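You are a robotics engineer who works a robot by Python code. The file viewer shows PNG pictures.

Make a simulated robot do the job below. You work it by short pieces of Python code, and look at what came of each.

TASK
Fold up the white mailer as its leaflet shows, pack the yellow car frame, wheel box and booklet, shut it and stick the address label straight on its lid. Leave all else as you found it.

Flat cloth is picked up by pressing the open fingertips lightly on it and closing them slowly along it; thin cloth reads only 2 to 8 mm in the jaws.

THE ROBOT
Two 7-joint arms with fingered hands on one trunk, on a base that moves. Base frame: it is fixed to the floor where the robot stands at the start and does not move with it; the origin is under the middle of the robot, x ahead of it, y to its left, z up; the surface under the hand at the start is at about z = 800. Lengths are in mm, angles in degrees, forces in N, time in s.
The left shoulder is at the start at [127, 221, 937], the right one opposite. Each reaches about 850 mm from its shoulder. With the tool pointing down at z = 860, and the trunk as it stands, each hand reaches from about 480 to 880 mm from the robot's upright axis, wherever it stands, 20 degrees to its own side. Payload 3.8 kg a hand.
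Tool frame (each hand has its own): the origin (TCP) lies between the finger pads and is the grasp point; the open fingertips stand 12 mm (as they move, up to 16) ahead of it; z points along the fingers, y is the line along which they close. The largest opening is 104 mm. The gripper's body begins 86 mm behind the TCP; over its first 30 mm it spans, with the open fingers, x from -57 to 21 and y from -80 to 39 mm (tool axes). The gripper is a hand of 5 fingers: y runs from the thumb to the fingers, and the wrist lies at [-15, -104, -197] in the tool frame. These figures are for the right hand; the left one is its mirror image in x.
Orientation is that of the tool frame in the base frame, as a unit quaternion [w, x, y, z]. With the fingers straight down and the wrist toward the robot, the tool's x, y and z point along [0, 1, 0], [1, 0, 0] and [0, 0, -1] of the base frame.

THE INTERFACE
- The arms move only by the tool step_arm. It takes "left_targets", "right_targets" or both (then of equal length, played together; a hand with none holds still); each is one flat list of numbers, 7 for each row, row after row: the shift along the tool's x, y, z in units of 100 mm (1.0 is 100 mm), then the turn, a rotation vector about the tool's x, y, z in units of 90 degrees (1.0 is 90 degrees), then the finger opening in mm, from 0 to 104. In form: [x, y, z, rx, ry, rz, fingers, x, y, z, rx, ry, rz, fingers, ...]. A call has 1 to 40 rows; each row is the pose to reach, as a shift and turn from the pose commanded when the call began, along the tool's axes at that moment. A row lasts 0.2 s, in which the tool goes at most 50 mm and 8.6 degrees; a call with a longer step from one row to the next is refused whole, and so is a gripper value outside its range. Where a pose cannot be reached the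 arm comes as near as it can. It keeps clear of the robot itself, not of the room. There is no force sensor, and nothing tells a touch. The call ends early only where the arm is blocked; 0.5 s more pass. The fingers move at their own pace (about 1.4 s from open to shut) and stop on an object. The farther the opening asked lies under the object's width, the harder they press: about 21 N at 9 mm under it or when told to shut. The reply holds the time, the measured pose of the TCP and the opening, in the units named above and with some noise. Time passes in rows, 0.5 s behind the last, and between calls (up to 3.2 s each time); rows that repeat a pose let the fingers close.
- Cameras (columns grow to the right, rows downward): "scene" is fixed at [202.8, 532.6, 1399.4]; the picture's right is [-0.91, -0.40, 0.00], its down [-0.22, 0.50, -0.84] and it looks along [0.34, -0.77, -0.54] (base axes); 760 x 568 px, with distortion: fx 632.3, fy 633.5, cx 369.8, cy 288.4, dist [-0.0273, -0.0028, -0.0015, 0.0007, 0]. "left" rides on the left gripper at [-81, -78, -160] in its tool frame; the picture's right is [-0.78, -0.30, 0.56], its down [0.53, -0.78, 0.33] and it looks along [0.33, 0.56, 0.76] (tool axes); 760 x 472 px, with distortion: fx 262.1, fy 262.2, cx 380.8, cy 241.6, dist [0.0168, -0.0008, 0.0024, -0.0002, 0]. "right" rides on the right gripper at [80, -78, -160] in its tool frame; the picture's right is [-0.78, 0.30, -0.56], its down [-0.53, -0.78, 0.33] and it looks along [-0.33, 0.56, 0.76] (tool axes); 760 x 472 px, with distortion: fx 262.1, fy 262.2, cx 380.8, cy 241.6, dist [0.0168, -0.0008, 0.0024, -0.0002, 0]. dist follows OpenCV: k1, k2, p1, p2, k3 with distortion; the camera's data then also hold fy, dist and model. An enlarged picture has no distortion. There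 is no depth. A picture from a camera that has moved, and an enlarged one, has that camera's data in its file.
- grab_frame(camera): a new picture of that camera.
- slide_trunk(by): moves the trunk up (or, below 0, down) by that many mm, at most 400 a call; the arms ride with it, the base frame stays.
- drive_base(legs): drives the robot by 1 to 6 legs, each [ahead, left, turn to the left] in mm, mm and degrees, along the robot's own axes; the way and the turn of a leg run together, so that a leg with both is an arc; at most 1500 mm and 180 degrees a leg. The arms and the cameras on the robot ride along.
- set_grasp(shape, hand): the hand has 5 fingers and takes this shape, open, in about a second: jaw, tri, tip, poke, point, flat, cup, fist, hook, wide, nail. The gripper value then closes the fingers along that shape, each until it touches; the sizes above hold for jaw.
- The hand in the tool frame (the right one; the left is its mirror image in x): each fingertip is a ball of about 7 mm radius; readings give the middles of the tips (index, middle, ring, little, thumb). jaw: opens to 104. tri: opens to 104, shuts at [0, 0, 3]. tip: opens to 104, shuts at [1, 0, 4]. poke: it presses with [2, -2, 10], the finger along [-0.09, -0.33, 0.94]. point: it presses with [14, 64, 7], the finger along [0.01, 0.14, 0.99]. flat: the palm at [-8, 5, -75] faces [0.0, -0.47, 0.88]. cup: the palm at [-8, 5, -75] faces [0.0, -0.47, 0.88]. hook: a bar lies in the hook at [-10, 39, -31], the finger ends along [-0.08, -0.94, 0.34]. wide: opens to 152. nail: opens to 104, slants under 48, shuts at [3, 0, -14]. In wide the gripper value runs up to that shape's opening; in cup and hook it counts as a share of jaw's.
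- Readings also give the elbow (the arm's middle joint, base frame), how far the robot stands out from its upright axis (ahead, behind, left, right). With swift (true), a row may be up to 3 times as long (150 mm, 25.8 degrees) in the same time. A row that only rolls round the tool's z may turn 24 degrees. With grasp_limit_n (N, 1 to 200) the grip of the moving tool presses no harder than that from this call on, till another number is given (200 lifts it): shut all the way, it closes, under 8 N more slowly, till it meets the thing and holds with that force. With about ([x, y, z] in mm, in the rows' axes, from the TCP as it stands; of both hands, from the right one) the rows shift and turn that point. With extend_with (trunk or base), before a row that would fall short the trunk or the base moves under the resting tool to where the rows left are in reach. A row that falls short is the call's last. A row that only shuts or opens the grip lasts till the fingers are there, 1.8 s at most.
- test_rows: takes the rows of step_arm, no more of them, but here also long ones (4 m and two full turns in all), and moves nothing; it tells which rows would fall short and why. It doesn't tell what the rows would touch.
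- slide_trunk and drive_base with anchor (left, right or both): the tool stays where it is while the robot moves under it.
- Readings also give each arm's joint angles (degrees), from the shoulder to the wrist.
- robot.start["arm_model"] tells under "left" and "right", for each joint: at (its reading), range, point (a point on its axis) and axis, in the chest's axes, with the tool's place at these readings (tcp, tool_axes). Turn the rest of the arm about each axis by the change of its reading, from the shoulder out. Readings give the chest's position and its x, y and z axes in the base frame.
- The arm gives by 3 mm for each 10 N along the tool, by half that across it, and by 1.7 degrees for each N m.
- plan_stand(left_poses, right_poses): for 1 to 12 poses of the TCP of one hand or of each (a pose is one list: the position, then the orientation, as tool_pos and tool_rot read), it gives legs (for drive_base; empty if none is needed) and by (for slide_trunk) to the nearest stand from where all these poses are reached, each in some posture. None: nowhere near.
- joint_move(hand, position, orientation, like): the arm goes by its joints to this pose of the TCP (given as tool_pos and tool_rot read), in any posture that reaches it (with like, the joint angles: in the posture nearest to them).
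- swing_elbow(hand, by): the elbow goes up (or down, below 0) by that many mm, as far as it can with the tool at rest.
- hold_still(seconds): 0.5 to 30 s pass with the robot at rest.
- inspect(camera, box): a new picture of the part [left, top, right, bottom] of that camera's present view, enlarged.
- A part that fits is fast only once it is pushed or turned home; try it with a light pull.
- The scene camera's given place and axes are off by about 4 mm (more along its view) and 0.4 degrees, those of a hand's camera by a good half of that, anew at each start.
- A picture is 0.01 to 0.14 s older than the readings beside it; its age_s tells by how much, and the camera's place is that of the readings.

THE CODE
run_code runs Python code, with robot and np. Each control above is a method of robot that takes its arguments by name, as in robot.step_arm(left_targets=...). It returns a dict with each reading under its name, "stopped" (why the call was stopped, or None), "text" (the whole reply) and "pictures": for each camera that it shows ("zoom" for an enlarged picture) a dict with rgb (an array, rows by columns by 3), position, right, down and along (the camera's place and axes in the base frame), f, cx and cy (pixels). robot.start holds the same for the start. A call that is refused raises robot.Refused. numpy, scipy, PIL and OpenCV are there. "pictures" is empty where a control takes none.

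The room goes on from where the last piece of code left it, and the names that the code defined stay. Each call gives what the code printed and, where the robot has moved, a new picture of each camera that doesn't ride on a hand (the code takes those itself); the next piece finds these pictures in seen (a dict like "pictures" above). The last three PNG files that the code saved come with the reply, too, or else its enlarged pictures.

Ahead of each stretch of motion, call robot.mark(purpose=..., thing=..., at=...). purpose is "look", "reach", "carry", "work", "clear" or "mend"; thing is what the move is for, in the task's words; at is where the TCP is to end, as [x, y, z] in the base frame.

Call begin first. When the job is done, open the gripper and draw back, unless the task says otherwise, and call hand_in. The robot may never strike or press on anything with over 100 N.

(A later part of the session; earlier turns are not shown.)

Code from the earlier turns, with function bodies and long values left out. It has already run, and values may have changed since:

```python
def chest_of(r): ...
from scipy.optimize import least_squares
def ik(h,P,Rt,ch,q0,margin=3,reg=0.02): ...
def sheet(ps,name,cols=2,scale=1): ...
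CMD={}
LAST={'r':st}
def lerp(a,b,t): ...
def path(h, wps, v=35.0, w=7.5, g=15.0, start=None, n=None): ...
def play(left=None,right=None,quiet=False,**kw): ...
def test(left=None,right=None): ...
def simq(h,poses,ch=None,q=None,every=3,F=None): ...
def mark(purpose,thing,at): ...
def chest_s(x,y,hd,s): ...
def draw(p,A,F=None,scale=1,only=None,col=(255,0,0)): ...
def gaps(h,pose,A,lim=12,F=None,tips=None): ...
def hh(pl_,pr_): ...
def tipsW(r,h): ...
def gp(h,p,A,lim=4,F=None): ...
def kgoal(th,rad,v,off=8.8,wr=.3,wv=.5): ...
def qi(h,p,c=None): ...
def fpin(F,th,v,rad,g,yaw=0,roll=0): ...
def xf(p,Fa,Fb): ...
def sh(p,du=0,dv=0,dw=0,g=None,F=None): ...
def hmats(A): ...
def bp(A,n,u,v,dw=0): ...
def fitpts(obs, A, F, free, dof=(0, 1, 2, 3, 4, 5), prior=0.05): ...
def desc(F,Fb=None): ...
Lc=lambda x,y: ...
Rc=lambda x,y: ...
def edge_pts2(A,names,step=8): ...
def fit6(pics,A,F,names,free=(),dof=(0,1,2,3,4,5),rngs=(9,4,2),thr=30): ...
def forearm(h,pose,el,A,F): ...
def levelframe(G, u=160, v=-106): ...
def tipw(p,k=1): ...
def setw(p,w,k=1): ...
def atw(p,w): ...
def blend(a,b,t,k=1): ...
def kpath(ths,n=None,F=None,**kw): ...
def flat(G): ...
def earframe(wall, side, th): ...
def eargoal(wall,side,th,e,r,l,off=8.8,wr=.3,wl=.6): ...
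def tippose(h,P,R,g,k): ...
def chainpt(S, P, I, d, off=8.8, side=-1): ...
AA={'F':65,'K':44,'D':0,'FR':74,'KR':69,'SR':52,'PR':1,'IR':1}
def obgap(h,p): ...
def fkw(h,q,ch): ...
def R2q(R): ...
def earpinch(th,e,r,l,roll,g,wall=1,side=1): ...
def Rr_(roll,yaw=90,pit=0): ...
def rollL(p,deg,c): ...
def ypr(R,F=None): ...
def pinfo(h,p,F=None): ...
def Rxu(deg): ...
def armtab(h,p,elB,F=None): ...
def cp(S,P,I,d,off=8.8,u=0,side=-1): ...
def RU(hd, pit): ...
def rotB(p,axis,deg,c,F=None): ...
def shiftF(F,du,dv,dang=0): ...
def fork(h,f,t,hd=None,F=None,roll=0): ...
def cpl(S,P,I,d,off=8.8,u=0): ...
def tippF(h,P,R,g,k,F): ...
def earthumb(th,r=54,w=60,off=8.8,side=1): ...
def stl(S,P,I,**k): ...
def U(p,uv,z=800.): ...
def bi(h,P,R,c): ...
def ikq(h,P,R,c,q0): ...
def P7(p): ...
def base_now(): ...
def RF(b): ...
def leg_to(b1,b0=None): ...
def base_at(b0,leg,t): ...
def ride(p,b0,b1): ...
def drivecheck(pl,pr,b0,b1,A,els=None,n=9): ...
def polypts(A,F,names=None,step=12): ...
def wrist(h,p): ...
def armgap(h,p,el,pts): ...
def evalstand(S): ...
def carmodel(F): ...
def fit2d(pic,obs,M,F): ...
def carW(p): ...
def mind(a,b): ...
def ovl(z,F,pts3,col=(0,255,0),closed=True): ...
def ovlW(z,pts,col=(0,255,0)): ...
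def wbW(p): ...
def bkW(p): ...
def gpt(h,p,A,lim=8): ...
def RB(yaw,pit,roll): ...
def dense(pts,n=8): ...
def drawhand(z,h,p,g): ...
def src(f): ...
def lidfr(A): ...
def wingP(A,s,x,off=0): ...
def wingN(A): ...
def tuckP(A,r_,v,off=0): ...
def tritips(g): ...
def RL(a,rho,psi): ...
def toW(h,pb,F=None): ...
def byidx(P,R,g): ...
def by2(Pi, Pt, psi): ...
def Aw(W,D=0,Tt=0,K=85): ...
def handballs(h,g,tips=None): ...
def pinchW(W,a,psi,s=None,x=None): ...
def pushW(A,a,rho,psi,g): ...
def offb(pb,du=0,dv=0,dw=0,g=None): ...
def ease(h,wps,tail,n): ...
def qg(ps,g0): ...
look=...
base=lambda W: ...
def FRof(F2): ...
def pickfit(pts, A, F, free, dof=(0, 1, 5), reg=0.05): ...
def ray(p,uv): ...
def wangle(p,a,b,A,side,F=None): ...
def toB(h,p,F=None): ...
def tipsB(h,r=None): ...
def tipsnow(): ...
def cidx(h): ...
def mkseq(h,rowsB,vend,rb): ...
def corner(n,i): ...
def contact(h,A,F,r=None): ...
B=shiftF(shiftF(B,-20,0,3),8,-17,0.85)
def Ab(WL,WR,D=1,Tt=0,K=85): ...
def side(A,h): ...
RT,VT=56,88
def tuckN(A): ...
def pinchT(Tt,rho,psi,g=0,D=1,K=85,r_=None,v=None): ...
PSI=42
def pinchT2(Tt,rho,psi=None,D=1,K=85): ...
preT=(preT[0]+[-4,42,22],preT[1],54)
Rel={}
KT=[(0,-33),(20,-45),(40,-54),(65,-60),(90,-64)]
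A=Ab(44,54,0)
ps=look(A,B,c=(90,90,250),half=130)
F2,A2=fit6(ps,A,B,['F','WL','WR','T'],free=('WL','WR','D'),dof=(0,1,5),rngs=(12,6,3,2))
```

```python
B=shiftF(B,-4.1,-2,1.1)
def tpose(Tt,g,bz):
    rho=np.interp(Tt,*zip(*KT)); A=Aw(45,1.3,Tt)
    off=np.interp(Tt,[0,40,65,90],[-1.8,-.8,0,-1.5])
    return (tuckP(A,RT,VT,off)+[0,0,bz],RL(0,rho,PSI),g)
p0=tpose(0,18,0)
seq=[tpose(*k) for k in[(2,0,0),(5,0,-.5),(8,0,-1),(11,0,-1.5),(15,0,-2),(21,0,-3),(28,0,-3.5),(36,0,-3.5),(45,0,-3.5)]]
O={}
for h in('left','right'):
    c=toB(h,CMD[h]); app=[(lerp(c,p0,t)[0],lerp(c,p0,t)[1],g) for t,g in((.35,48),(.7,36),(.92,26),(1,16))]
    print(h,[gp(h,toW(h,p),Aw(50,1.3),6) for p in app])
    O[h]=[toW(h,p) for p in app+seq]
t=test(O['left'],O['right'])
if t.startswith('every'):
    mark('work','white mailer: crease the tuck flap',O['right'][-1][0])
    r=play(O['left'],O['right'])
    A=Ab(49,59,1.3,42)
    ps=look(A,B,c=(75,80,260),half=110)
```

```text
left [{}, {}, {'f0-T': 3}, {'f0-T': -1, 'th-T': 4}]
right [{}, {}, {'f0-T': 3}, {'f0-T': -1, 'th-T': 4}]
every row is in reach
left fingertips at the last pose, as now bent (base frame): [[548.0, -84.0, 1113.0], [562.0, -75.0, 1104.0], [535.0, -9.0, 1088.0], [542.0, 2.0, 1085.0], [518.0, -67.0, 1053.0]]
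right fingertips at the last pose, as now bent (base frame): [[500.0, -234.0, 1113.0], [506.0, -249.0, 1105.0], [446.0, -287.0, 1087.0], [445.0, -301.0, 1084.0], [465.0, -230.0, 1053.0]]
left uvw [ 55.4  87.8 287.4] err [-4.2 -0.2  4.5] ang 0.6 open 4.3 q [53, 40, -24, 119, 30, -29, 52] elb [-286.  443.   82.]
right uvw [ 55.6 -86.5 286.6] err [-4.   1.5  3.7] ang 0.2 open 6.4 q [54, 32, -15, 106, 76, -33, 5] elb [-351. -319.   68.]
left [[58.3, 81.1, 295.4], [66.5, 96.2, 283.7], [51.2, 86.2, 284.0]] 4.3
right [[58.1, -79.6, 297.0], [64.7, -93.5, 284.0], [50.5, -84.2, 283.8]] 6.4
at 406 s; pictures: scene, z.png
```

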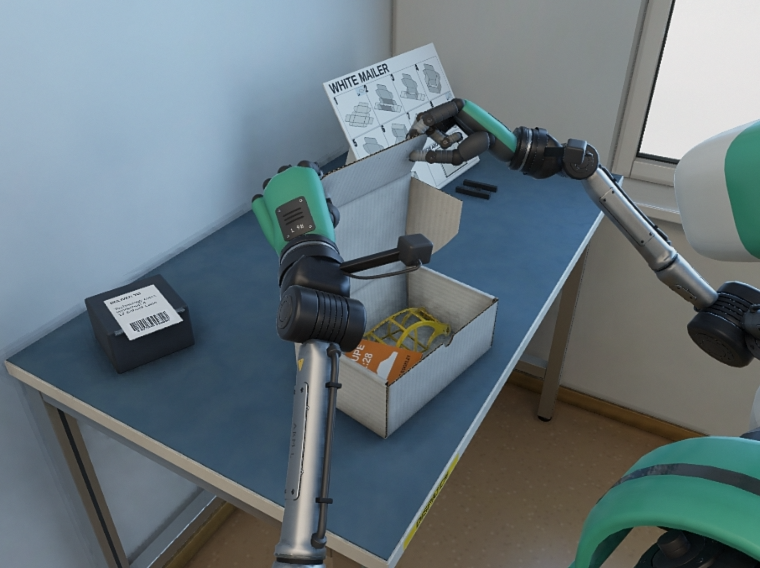

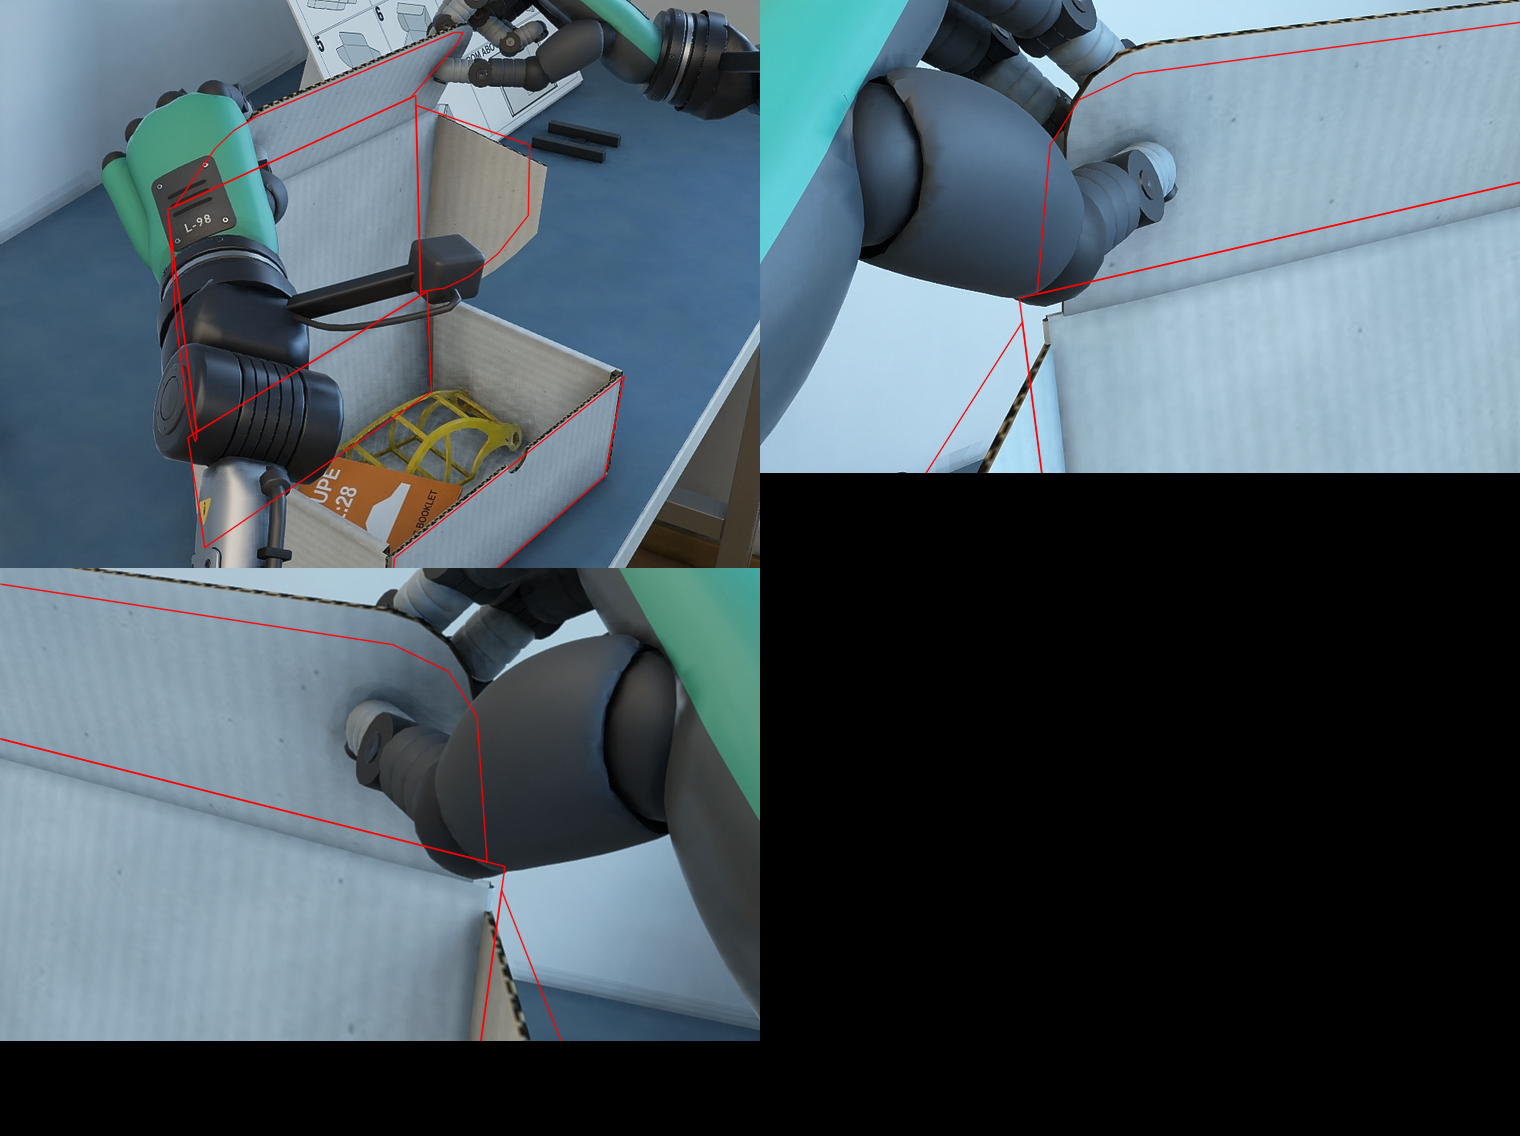

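```python
F2,A2=fit6(ps,Ab(49,59,3,33,87),B,['F','WL','WR','T'],free=('T','D','K'),dof=(0,1,5),rngs=(9,5,3,2))
sheet([dict(p,rgb=draw(p,A2,F2,only=['D','T','WL','WR','F','K'])) for p in ps],'z.png',2)
def contactT(X,A,F): 
    X=F.inv(X); return least_squares(lambda x:tuckP(A,*x)-X,[50,80,0]).x.round(1)
for h in('left','right'): print(h,[contactT(X,A2,F2).tolist() for X in tipsW(LAST['r'],h)[[0,1,4]]],contactT(np.array(LAST['r'][h+'_tool_pos']),A2,F2))
```

```text
fit6 n [70, 22, 15] med 0.33 [ -0.1  -1.7  -0.  -12.5  10.6  -4.9] {'T': 20.5, 'D': 13.6, 'K': 82.1}
left [[54.0, 82.8, 7.0], [39.9, 98.0, 9.2], [46.9, 87.9, -4.4]] [48.1 89.5  0.9]
right [[55.5, -77.9, 7.7], [40.9, -91.8, 7.8], [47.0, -82.5, -5.0]] [ 47.3 -84.7   0.8]
at 406 s; pictures: z.png
```

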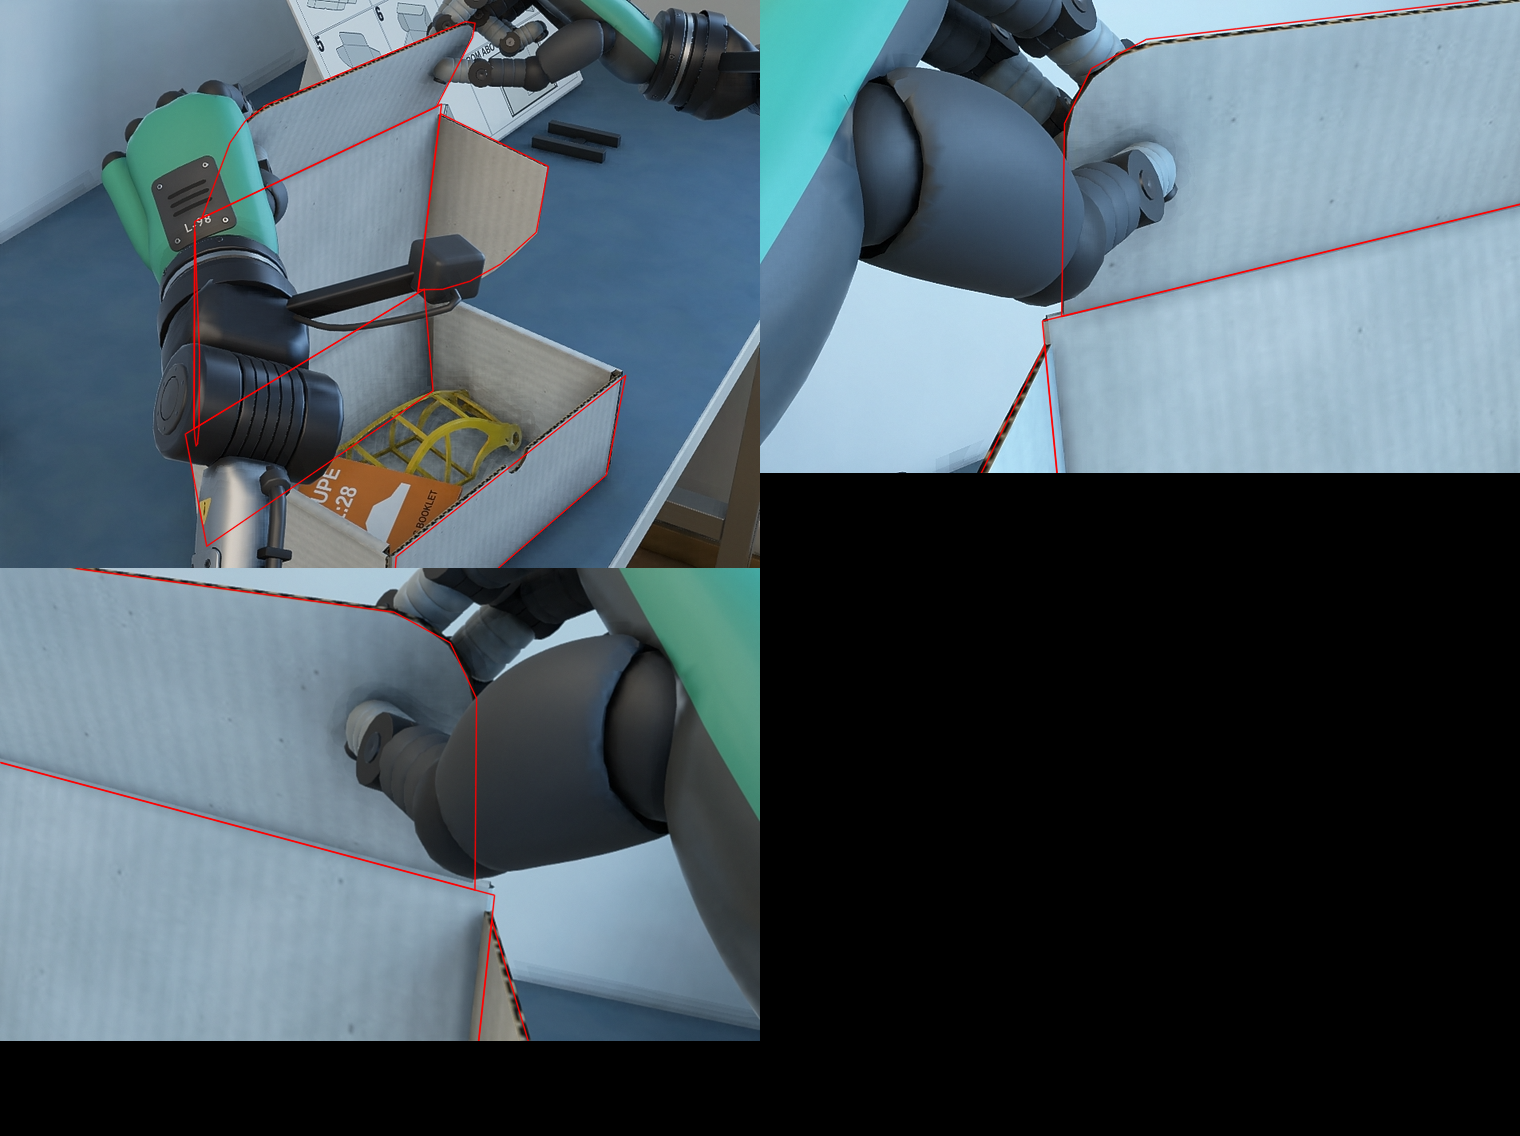

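```python
B=shiftF(B,0,-1,0)
def tp2(Tt,rho,beta,K,bu,bz,r_=47.3,g=0):
    A=Aw(45,180-K-beta,Tt,K); return (tuckP(A,r_,VT,0.8)+[bu,0,bz],RL(0,rho,PSI),g)
print(toB('left',CMD['left'])[0],tp2(20.5,-55.2,84.3,82.1,4,-4)[0])
seq=[tp2(*k) for k in[(21.5,-62,84.3,82.1,4,-4),(24,-69,84.5,82.2,3.5,-4),(29,-74,85,82.5,3,-4),(36,-76,86,83,2,-4),(44,-77,87.5,83.5,1,-4),(53,-77,89,84,0,-4)]]
for p in seq: print(p[0].round(1))
O={h:[toW(h,p) for p in seq] for h in('left','right')}
for h in O: simq(h,O[h],every=5)
t=test(O['left'],O['right'])
if t.startswith('every'):
    r=play(O['left'],O['right'])
    A=Ab(49,59,7,50,84)
    ps=look(A,B,c=(65,80,255),half=110)
    F2,A2=fit6(ps,A,B,['F','WL','WR','T'],free=('T','D','K'),dof=(0,1,5),rngs=(12,6,3,2))
    sheet([dict(p,rgb=draw(p,A2,F2,only=['D','T','WL','WR','F','K'])) for p in ps],'z.png',2)
    for h in('left','right'): print(h,[contactT(X,A2,F2).tolist() for X in tipsW(LAST['r'],h)[[0,1,4]]],contactT(np.array(LAST['r'][h+'_tool_pos']),A2,F2))
```

```text
[ 59.60053458  89.         282.93786219] [ 59.82365244  88.         282.63568333]
[ 59.1  88.  282.3]
[ 57.3  88.  281.5]
[ 54.5  88.  279.8]
[ 51.4  88.  277.2]
[ 49.8  88.  273.9]
[ 48.   88.  269.4]
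0 [50, 39, -24, 117, 26, -21, 49] 0.0 0.0 [-294.  441.   72.]
5 [42, 36, -23, 116, 18, -3, 42] 0.0 0.0 [-318.  432.   44.]
0 [50, 28, -12, 104, 85, -30, -12] 0.0 0.0 [-356. -305.   53.]
5 [42, 15, -3, 103, 103, -35, -50] 0.0 0.0 [-367. -243.   12.]
every row is in reach
left fingertips at the last pose, as now bent (base frame): [[522.0, -75.0, 1079.0], [538.0, -64.0, 1069.0], [521.0, 1.0, 1069.0], [528.0, 10.0, 1067.0], [522.0, -69.0, 1065.0]]
right fingertips at the last pose, as now bent (base frame): [[471.0, -228.0, 1080.0], [478.0, -244.0, 1070.0], [427.0, -289.0, 1068.0], [427.0, -302.0, 1067.0], [468.0, -233.0, 1065.0]]
left uvw [ 47.4  89.3 271.8] err [-0.7  1.3  2.4] ang 0.2 open 2.2 q [42, 36, -22, 116, 18, -3, 42] elb [-320.  432.   44.]
right uvw [ 47.1 -87.5 270.9] err [-0.9  0.5  1.5] ang 0.3 open 3.5 q [43, 18, -5, 104, 105, -32, -50] elb [-372. -258.   14.]
left [[45.6, 81.3, 279.5], [55.5, 93.0, 273.4], [45.4, 87.4, 265.3]] 2.2
right [[44.4, -78.9, 279.9], [54.6, -89.3, 271.9], [43.6, -84.6, 264.1]] 3.5
fit6 n [70, 23, 14] med 0.22 [ 4.6 -5.6 -0.4  3.8  3.  -1.7] {'T': 53.8, 'D': 10.0, 'K': 82.3}
left [[56.3, 87.2, 4.3], [44.7, 98.9, 4.8], [48.5, 93.3, -7.6]] [50.6 95.2 -1.1]
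right [[56.7, -73.0, 4.5], [43.7, -83.5, 3.6], [48.5, -78.8, -9.0]] [ 49.4 -81.7  -1.4]
at 408 s; pictures: scene, z.png
```

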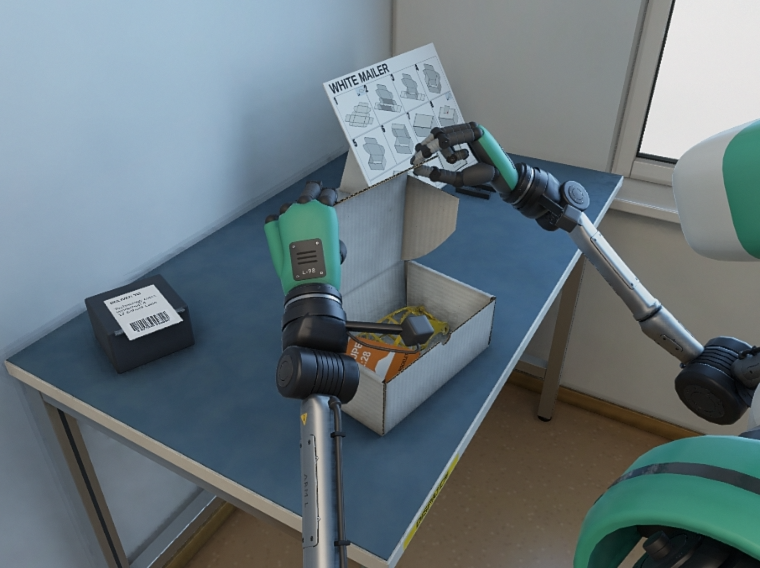

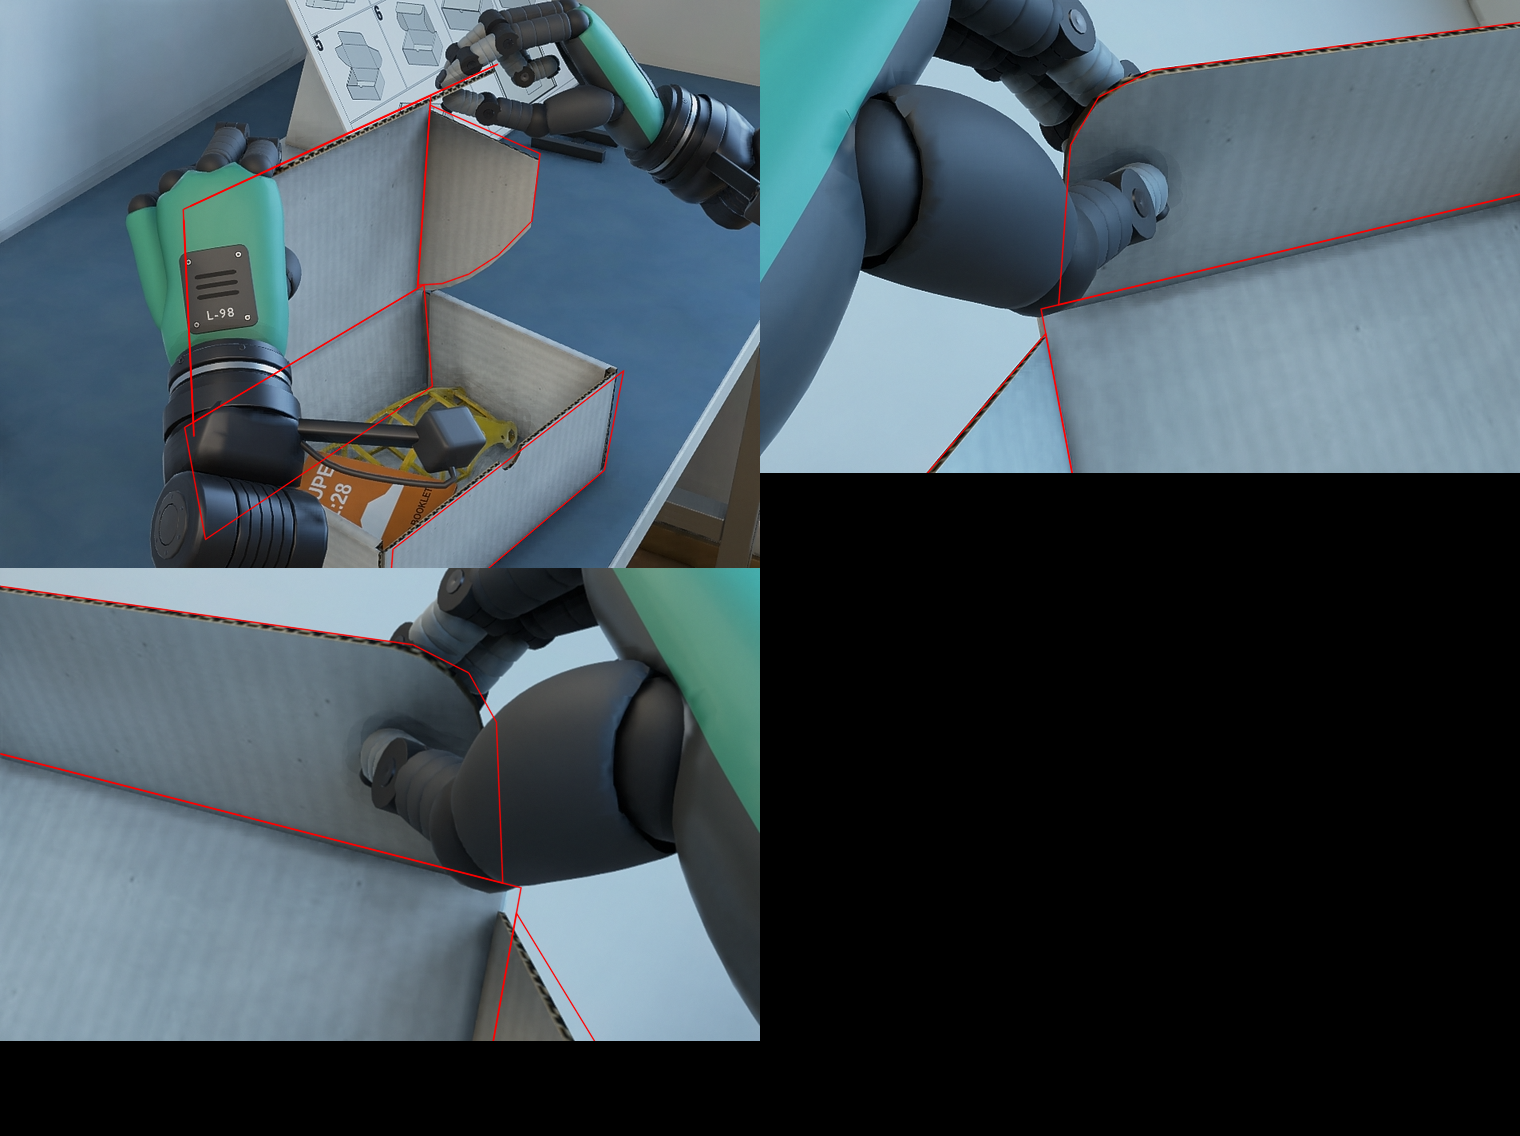

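```python
B=shiftF(B,3,-1,-0.2)
def tp3(Tt,rho,psi,beta,K,bz,r_=48.5,g=0,v=None):
    A=Aw(54,180-K-beta,Tt,K); return (tuckP(A,r_,v or 89,0)+[0,0,bz],RL(0,rho,psi),g),A
print(toB('left',CMD['left'])[0],toB('right',CMD['right'])[0],tp3(54,-77,42,88,83,-3.5)[0][0])
for r1 in(-77,-70,-64):
    ks=[(63,-77+(r1+77)*.25,42,89,83,-3.5),(73,-77+(r1+77)*.5,42,90,83.5,-3.5),(83,-77+(r1+77)*.75,42,91,84,-3.5),(92,r1,42,91,84,-3.5),(100,r1,42,91,84,-3.5)]
    sq=[tp3(*k) for k in ks];print('rho',r1)
    for h in('left','right'): simq(h,[toW(h,p) for p,A in sq],every=2)
    print([gp('left',toW('left',(p[0]+[0,0,3],p[1],3)),A,15) for p,A in sq[-2:]],hh(toW('left',sq[-1][0]),toW('right',sq[-1][0])))
```

```text
[ 44.71227738  89.15661815 269.39176685] [ 45.32663203  86.8423096  269.39176685] [ 44.42847253  89.         268.317521  ]
rho -77
0 [41, 36, -22, 116, 17, -3, 42] 0.0 0.0 [-325.  432.   41.]
2 [39, 35, -22, 115, 17, -1, 41] 0.0 0.0 [-332.  431.   36.]
4 [37, 35, -22, 114, 16, 1, 40] 0.0 0.0 [-339.  430.   31.]
0 [42, 17, -4, 103, 106, -33, -52] 0.0 0.0 [-375. -254.   11.]
2 [40, 16, -3, 103, 108, -34, -56] 0.0 0.0 [-381. -248.    5.]
4 [38, 15, -3, 102, 109, -36, -59] 0.0 0.0 [-386. -241.   -0.]
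[{'f1-T': -4, 'f0-T': 0, 'th-T': 1}, {'f1-T': -5, 'f0-T': 0, 'th-T': 1, 'f2-WL': 15, 'f3-WL': 10}] (145, np.str_('f0'), np.str_('f0'))
rho -70
0 [41, 36, -22, 116, 18, -5, 42] 0.0 0.0 [-325.  433.   42.]
2 [40, 36, -22, 117, 19, -7, 43] 0.0 0.0 [-330.  435.   40.]
4 [38, 36, -22, 117, 19, -7, 43] 0.0 0.0 [-336.  435.   36.]
0 [42, 19, -5, 104, 105, -32, -49] 0.0 0.0 [-376. -262.   14.]
2 [41, 21, -7, 105, 103, -30, -44] 0.0 0.0 [-383. -272.   14.]
4 [39, 22, -7, 105, 102, -30, -43] 0.0 0.0 [-389. -274.   11.]
[{'f1-T': -5, 'f0-T': 0, 'th-T': 1}, {'f1-T': -7, 'f0-T': 0, 'th-T': -1, 'f3-WL': 12}] (145, np.str_('f0'), np.str_('f0'))
rho -64
0 [42, 36, -22, 117, 19, -6, 43] 0.0 0.0 [-324.  435.   44.]
2 [41, 37, -22, 119, 21, -12, 45] 0.0 0.0 [-327.  438.   44.]
4 [40, 37, -22, 119, 22, -14, 46] 0.0 0.0 [-331.  439.   42.]
0 [42, 21, -6, 104, 103, -31, -45] 0.0 0.0 [-377. -269.   17.]
2 [42, 26, -9, 106, 97, -28, -32] 0.0 0.0 [-384. -292.   25.]
4 [41, 28, -10, 107, 94, -27, -27] 0.0 0.0 [-390. -299.   26.]
[{'f1-T': -6, 'f0-T': 0, 'th-T': 0}, {'f1-T': -8, 'f0-T': 0, 'th-T': -3, 'f3-WL': 13}] (145, np.str_('f0'), np.str_('f0'))
at 408 s; pictures: none, as the robot has not moved
```

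```python
ks=[(63,-76,42,89,83,-3.5),(73,-75,42,90,83.5,-3.5),(83,-74,42,91,84,-3.5),(93,-73,42,91,84,-4),(101,-73,42,91,84,-4),(90,-73,42,91,84,-3),(77,-71,42,91,84,-2),(65,-68,42,91,84,-1),(57,-64,42,91,84,0),(53,-60,42,91,84,0),(52,-57,42,91,84,0)]
gs=[0,0,0,0,0,0,36,36,36,36,36]
fold=[tp3(*k,g=g)[0] for k,g in zip(ks,gs)]
AW=62;PW=48
def wpose(W,x,g,s=119,D=3,K=85,a=AW,roll=0,off=0):
    return (wingP(Aw(W,D,0,K),s,x,off),RL(a,-roll,PW),g)
O={}
for h,W in(('left',49),('right',59)):
    preW=wpose(W,100,50,s=140)
    e=fold[-1]
    out1=(e[0]+[-8,44,4],lerp(e,preW,0.15)[1],46)
    out2=((out1[0]+preW[0])/2+[0,16,4],lerp(e,preW,0.6)[1],50)
    ps_=[toW(h,p) for p in fold]
    ps_+=qg(path(h,[toW(h,out1),toW(h,out2),toW(h,preW)],v=20,w=8,g=12,start=ps_[-1],n=12),36)
    O[h]=ps_
    for i,p in enumerate(ps_[10:]): print(h,i,B.inv(p[0]).round(),round(p[2]),gp(h,p,Aw(W,4,52),14))
    simq(h,ps_,every=4)
print(min(hh(a,b)[0] for a,b in zip(O['left'],O['right'])))
test(O['left'],O['right'])
```

```text
left 0 [ 54.  89. 275.] 36 {}
left 1 [ 50. 107. 277.] 40 {}
left 2 [ 47. 126. 279.] 44 {}
left 3 [ 44. 138. 277.] 44 {}
left 4 [ 41. 145. 273.] 44 {}
left 5 [ 38. 153. 269.] 44 {}
left 6 [ 35. 161. 266.] 44 {}
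left 7 [ 32. 168. 262.] 44 {}
left 8 [ 29. 173. 257.] 50 {}
left 9 [ 26. 174. 250.] 50 {}
left 10 [ 23. 176. 244.] 50 {}
left 11 [ 20. 178. 238.] 50 {}
left 12 [ 16. 179. 232.] 50 {}
0 [41, 36, -22, 116, 18, -4, 42] 0.0 0.0 [-325.  433.   42.]
4 [38, 36, -22, 116, 18, -3, 42] 0.0 0.0 [-338.  433.   33.]
8 [47, 38, -23, 118, 25, -18, 47] 0.0 0.0 [-308.  440.   61.]
12 [46, 37, -16, 125, 24, -39, 57] 0.0 0.0 [-310.  440.   59.]
16 [49, 27, -16, 132, 6, -76, 74] 0.0 0.0 [-290.  391.   44.]
20 [60, 16, -22, 127, -6, -111, 85] 0.0 0.0 [-246.  333.   68.]
22 [57, -17, -10, 121, -42, -112, 64] 0.0 0.0 [-274.  176.   61.]
right 0 [ 54. -89. 275.] 36 {}
right 1 [  50. -107.  277.] 40 {}
right 2 [  47. -126.  279.] 44 {}
right 3 [  43. -137.  277.] 44 {}
right 4 [  39. -143.  273.] 44 {}
right 5 [  35. -149.  269.] 44 {}
right 6 [  32. -156.  266.] 44 {}
right 7 [  28. -162.  262.] 44 {}
right 8 [  24. -165.  257.] 50 {}
right 9 [  19. -165.  251.] 50 {}
right 10 [  15. -165.  245.] 50 {}
right 11 [  11. -165.  239.] 50 {}
right 12 [   6. -165.  232.] 50 {}
0 [42, 18, -5, 104, 105, -32, -50] 0.0 0.0 [-376. -259.   12.]
4 [39, 18, -5, 104, 106, -32, -50] 0.0 0.0 [-388. -259.    5.]
8 [47, 29, -12, 106, 89, -28, -18] 0.0 0.0 [-368. -305.   44.]
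12 [48, 31, -7, 112, 62, -38, 19] 0.0 0.0 [-372. -318.   51.]
16 [48, 22, -4, 123, 25, -67, 55] 0.0 0.0 [-358. -281.   35.]
20 [58, 16, -12, 123, 6, -100, 75] 0.0 0.0 [-314. -253.   60.]
22 [70, 28, -26, 119, 17, -112, 97] 0.0 0.0 [-301. -305.  117.]
145
every row is in reach
left fingertips at the last pose, as now bent (base frame): [[537.0, 25.0, 1034.0], [525.0, 31.0, 1026.0], [479.0, 69.0, 1064.0], [469.0, 76.0, 1060.0], [522.0, 20.0, 1033.0]]
right fingertips at the last pose, as now bent (base frame): [[418.0, -304.0, 1035.0], [406.0, -301.0, 1025.0], [346.0, -305.0, 1065.0], [334.0, -305.0, 1060.0], [411.0, -292.0, 1034.0]]
at 408 s; pictures: scene
```

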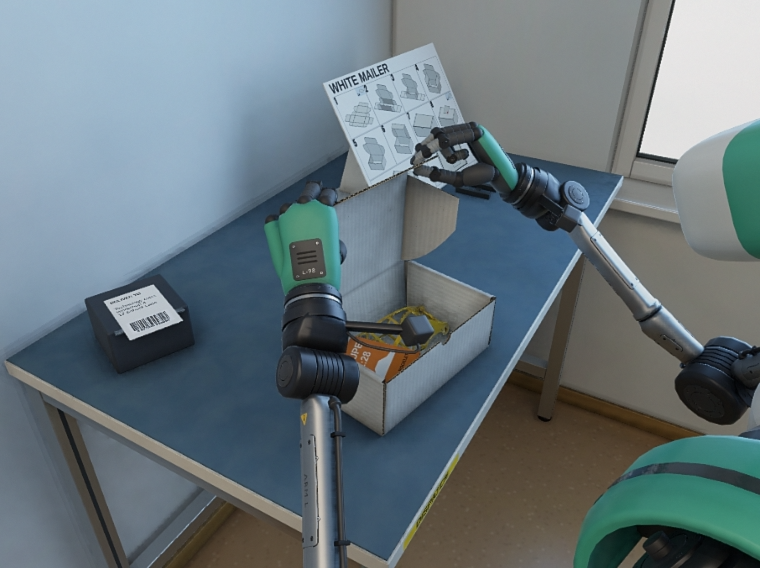

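```python
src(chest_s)
def wp2(W,x,a,psi,beta=92,K=85,s=120,roll=None,g=3):
    A=Aw(W,180-K-beta,52,K); ro=(92-beta) if roll is None else roll
    return (wingP(A,s,x,0),RL(a,-ro,psi),g),A
q0={'left':[80,28,-45,105,20,-100,110],'right':[80,24,-43,104,16,-104,108]}
for a,psi in((62,48),(68,40),(74,35),(78,28),(72,20)):
    print('a,psi',a,psi)
    for W,be in((52,92),(96,92),(96,68),(96,44)):
        pb,A=wp2(W,42,a,psi,be)
        o=[]
        for h in('left','right'):
            p=toW(h,pb);q,e,an,el=ik(h,p[0],p[1],chest_of(LAST['r']),np.array(q0[h],float));o.append((q.round().astype(int).tolist(),round(e,1),B.inv(el).round().astype(int).tolist()))
        print(' ',W,be,o,hh(toW('left',pb),toW('right',pb))[0],{k:v for k,v in gaps('left',toW('left',pb),A,8).items() if k[:2] not in('f0','f1')})
```

```text
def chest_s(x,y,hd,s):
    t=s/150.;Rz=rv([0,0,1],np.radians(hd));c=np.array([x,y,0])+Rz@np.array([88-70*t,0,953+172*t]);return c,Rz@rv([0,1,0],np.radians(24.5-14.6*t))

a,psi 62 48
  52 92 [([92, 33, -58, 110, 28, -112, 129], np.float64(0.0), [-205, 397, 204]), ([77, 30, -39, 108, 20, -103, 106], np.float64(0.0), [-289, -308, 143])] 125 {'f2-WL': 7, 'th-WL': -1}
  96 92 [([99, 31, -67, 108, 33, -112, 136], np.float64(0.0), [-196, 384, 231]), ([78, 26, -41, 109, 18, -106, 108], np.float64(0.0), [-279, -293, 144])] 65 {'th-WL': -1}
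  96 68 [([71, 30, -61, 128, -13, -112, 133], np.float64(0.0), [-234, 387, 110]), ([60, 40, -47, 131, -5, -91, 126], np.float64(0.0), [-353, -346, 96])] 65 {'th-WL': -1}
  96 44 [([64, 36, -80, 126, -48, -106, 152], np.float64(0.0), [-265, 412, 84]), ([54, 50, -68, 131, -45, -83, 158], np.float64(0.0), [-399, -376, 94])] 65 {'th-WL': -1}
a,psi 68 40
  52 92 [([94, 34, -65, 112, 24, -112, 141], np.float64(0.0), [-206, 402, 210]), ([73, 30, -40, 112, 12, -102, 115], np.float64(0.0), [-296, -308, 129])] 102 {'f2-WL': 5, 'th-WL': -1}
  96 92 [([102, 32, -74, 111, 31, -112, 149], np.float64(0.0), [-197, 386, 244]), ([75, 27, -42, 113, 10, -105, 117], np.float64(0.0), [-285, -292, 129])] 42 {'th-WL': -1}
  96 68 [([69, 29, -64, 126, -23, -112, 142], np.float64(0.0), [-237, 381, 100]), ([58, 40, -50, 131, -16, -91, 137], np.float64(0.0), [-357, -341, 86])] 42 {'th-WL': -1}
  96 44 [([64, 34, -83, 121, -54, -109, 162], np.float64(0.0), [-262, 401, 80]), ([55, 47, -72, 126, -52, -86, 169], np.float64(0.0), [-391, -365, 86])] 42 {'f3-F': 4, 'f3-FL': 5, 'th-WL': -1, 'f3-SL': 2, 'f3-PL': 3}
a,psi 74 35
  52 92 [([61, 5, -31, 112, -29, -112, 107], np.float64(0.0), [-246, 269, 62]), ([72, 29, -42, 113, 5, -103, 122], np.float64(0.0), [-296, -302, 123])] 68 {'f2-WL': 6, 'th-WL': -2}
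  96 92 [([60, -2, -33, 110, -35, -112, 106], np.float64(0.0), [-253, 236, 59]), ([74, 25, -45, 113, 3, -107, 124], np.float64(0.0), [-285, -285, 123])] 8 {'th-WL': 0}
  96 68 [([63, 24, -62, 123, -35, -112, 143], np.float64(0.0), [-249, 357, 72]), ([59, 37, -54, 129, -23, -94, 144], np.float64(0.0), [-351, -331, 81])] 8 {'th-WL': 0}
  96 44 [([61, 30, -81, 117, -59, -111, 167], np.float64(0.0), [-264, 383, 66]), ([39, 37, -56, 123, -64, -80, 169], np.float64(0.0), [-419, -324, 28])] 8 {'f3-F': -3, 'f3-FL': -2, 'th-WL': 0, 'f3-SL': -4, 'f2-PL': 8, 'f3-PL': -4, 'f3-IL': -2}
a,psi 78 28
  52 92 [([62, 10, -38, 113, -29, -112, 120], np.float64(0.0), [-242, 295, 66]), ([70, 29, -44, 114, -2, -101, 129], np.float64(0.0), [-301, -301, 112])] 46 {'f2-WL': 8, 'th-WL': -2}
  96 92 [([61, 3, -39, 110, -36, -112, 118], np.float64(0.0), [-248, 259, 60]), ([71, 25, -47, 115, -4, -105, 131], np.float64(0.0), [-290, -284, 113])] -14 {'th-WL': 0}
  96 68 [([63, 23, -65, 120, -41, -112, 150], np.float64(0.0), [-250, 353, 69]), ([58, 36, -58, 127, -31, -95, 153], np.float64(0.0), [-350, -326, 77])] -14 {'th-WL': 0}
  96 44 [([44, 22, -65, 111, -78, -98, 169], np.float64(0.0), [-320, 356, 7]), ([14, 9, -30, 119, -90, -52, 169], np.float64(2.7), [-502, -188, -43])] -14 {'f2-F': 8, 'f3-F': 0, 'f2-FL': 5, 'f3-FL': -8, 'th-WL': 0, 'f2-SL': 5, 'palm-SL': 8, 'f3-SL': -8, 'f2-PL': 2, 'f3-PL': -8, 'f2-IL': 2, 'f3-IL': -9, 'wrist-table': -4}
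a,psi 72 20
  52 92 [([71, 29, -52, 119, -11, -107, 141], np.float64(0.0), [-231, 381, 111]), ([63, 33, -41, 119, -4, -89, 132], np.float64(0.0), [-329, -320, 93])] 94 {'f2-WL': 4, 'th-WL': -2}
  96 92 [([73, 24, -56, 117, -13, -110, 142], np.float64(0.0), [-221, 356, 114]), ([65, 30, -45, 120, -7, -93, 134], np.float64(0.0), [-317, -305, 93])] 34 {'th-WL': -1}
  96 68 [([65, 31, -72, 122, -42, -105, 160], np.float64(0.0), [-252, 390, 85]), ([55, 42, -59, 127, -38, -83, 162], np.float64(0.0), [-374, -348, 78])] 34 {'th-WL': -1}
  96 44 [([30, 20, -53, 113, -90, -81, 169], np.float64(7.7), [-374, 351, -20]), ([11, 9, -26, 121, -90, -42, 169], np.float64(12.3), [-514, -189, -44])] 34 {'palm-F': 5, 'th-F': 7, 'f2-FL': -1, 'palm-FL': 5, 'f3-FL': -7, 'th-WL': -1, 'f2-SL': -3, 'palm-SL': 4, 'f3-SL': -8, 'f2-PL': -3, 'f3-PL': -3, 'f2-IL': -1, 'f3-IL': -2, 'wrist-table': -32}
at 408 s; pictures: none, as the robot has not moved
```

```python
x_,y_,hd_=LAST['r']['robot x, y, heading']
print(chest_of(LAST['r'])[0],chest_s(x_,y_,hd_,90)[0])
for s_ in(90,150,210):
  for a,psi in((58,48),(62,48)):
    print('slide',s_,'a,psi',a,psi)
    for W,be in((52,92),(96,92),(96,44)):
        pb,A=wp2(W,42,a,psi,be)
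        o=[]
        for h in('left','right'):
            p=toW(h,pb);q,e,an,el=ik(h,p[0],p[1],chest_s(x_,y_,hd_,s_),np.array(q0[h],float));o.append((q.round().astype(int).tolist(),float(round(e,1)),B.inv(el).round().astype(int).tolist()))
        print(' ',W,be,o,{k:v for k,v in gaps('left',toW('left',pb),A,8).items() if k[:2] not in('f0','f1')})
```

```text
[ -30.8   88.7 1058.2] [ -33.21523658   88.45754283 1056.2       ]
slide 90 a,psi 58 48
  52 92 [([83, 29, -47, 111, 19, -112, 117], 0.0, [-212, 381, 160]), ([77, 31, -37, 108, 23, -100, 102], 0.0, [-294, -314, 140])] {'f2-WL': 6, 'th-WL': 0}
  96 92 [([91, 29, -57, 109, 26, -112, 126], 0.0, [-202, 377, 192]), ([78, 28, -39, 109, 21, -103, 105], 0.0, [-284, -299, 140])] {'th-WL': -2}
  96 44 [([63, 39, -79, 128, -48, -102, 150], 0.0, [-274, 424, 84]), ([54, 53, -67, 131, -45, -78, 157], 0.0, [-408, -384, 98])] {'th-WL': -2}
slide 90 a,psi 62 48
  52 92 [([92, 33, -58, 109, 27, -112, 128], 0.0, [-207, 394, 199]), ([78, 30, -38, 107, 20, -103, 106], 0.0, [-289, -307, 142])] {'f2-WL': 7, 'th-WL': -1}
  96 92 [([99, 30, -66, 108, 33, -112, 135], 0.0, [-199, 382, 227]), ([79, 26, -41, 108, 18, -106, 108], 0.0, [-279, -292, 143])] {'th-WL': -1}
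  96 44 [([64, 36, -79, 126, -47, -105, 151], 0.0, [-268, 412, 81]), ([55, 50, -67, 131, -44, -82, 157], 0.0, [-400, -376, 91])] {'th-WL': -1}
slide 150 a,psi 58 48
  52 92 [([69, 30, -50, 107, 14, -102, 120], 0.0, [-253, 389, 201]), ([65, 33, -42, 104, 20, -89, 106], 0.0, [-337, -318, 192])] {'f2-WL': 6, 'th-WL': 0}
  96 92 [([71, 26, -52, 106, 12, -105, 122], 0.0, [-245, 367, 201]), ([66, 30, -45, 106, 17, -92, 109], 0.0, [-328, -304, 190])] {'th-WL': -2}
  96 44 [([57, 37, -86, 115, -50, -99, 162], 0.0, [-302, 418, 149]), ([51, 50, -77, 118, -51, -77, 169], 0.0, [-421, -370, 164])] {'th-WL': -2}
slide 150 a,psi 62 48
  52 92 [([70, 28, -51, 106, 12, -106, 123], 0.0, [-249, 379, 202]), ([66, 32, -43, 104, 17, -92, 110], 0.0, [-332, -311, 193])] {'f2-WL': 7, 'th-WL': -1}
  96 92 [([72, 24, -53, 104, 10, -108, 124], 0.0, [-242, 356, 203]), ([67, 29, -46, 105, 15, -96, 112], 0.0, [-323, -297, 191])] {'th-WL': -1}
  96 44 [([57, 34, -85, 114, -49, -102, 164], 0.0, [-298, 407, 145]), ([50, 47, -76, 117, -50, -80, 169], 0.0, [-417, -361, 155])] {'th-WL': -1}
slide 210 a,psi 58 48
  52 92 [([60, 30, -55, 100, 10, -92, 124], 0.0, [-290, 392, 256]), ([56, 33, -48, 97, 16, -78, 110], 0.0, [-372, -313, 250])] {'f2-WL': 6, 'th-WL': 0}
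  96 92 [([61, 26, -57, 99, 9, -95, 126], 0.0, [-283, 371, 255]), ([57, 31, -50, 98, 14, -81, 113], 0.0, [-365, -301, 248])] {'th-WL': -2}
  96 44 [([41, 31, -79, 99, -58, -89, 169], 0.0, [-354, 398, 182]), ([17, 32, -46, 102, -74, -54, 169], 0.0, [-509, -293, 142])] {'th-WL': -2}
slide 210 a,psi 62 48
  52 92 [([60, 28, -56, 99, 9, -95, 127], 0.0, [-286, 382, 256]), ([57, 32, -49, 96, 13, -81, 114], 0.0, [-367, -306, 250])] {'f2-WL': 7, 'th-WL': -1}
  96 92 [([62, 24, -58, 97, 7, -98, 129], 0.0, [-279, 361, 255]), ([58, 29, -51, 98, 11, -85, 116], 0.0, [-360, -294, 248])] {'th-WL': -1}
  96 44 [([37, 28, -75, 98, -60, -90, 169], 0.0, [-364, 385, 169]), ([16, 29, -46, 101, -73, -57, 169], 0.0, [-509, -282, 136])] {'th-WL': -1}
at 408 s; pictures: none, as the robot has not moved
```

```python
O={}
for h,W,a in(('left',49,50),('right',59,56)):
    preW=(wingP(Aw(W,4),138,94,0),RL(a,0,44),50)
    e=fold[-1]
    out1=(e[0]+[-8,44,4],lerp(e,preW,0.15)[1],46)
    out2=((out1[0]+preW[0])/2+[0,14,4],lerp(e,preW,0.6)[1],50)
    ps_=[toW(h,p) for p in fold]
    ps_+=qg(path(h,[toW(h,out1),toW(h,out2),toW(h,preW)],v=20,w=8,g=12,start=ps_[-1],n=11),36)
    O[h]=ps_
    print(h,[gp(h,p,Aw(W,4,52),14) for p in ps_[10:]])
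    simq(h,ps_,every=40)
t=test(O['left'],O['right'])
if t.startswith('every'):
    mark('work','white mailer: crease the tuck flap',O['right'][4][0])
    r=play([p for p in O['left'][:11]],[p for p in O['right'][:11]],quiet=True)
    print(r['left_opening'],r['right_opening'],r['stopped'])
    mark('reach','white mailer: lid wings',O['right'][-1][0])
    r=play(O['left'][11:],O['right'][11:])
    A=Ab(49,59,4,52,85)
    ps=look(A,B,c=(60,110,200),half=140)
    F2,A2=fit6(ps,A,B,['F','WL','WR','T'],free=('T','D','WL','WR'),dof=(0,1,5),rngs=(12,6,3,2))
    sheet([dict(p,rgb=draw(p,A2,F2,only=['D','T','WL','WR','F','K'])) for p in ps],'z.png',2)
```

```text
left [{}, {}, {}, {}, {}, {}, {}, {}, {}, {}, {}, {}]
0 [41, 36, -22, 116, 18, -4, 42] 0.0 0.0 [-325.  433.   42.]
21 [66, 29, -26, 126, 15, -112, 102] 0.0 0.0 [-240.  390.  102.]
right [{}, {}, {}, {}, {}, {}, {}, {}, {}, {}, {}, {}]
0 [42, 18, -5, 104, 105, -32, -50] 0.0 0.0 [-376. -259.   12.]
21 [60, 16, -13, 121, 8, -107, 82] 0.0 0.0 [-306. -251.   67.]
every row is in reach
left fingertips at the last pose, as now bent (base frame): [[537.0, 18.0, 1032.0], [527.0, 26.0, 1022.0], [488.0, 75.0, 1056.0], [480.0, 84.0, 1051.0], [521.0, 16.0, 1029.0]]
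right fingertips at the last pose, as now bent (base frame): [[422.0, -301.0, 1032.0], [411.0, -299.0, 1022.0], [349.0, -310.0, 1057.0], [337.0, -311.0, 1051.0], [413.0, -289.0, 1030.0]]
35.6 34.8 None
left uvw [ 19.1 176.4 229.2] err [0.6 1.3 0.5] ang 0.4 open 49.5 q [61, 19, -20, 126, 6, -114, 92] elb [-242.  347.   74.]
right uvw [   7.1 -160.8  228.4] err [-1.8  1.1 -0.5] ang 0.2 open 48.4 q [61, 22, -16, 122, 13, -107, 88] elb [-309. -276.   74.]
left [[46.3, 195.0, 232.9], [37.1, 203.4, 219.7], [-0.6, 149.5, 226.8]] 49.5
right [[32.3, -183.0, 231.6], [22.1, -189.5, 218.8], [-9.7, -132.1, 226.6]] 48.4
fit6 n [50, 18, 22] med 0.33 [ 2.  -1.  -0.1  5.3 -3.5  3.   2.4] {'T': 57.3, 'D': 0.5, 'WL': 52.0, 'WR': 61.4}
at 413 s; pictures: scene, z.png
```

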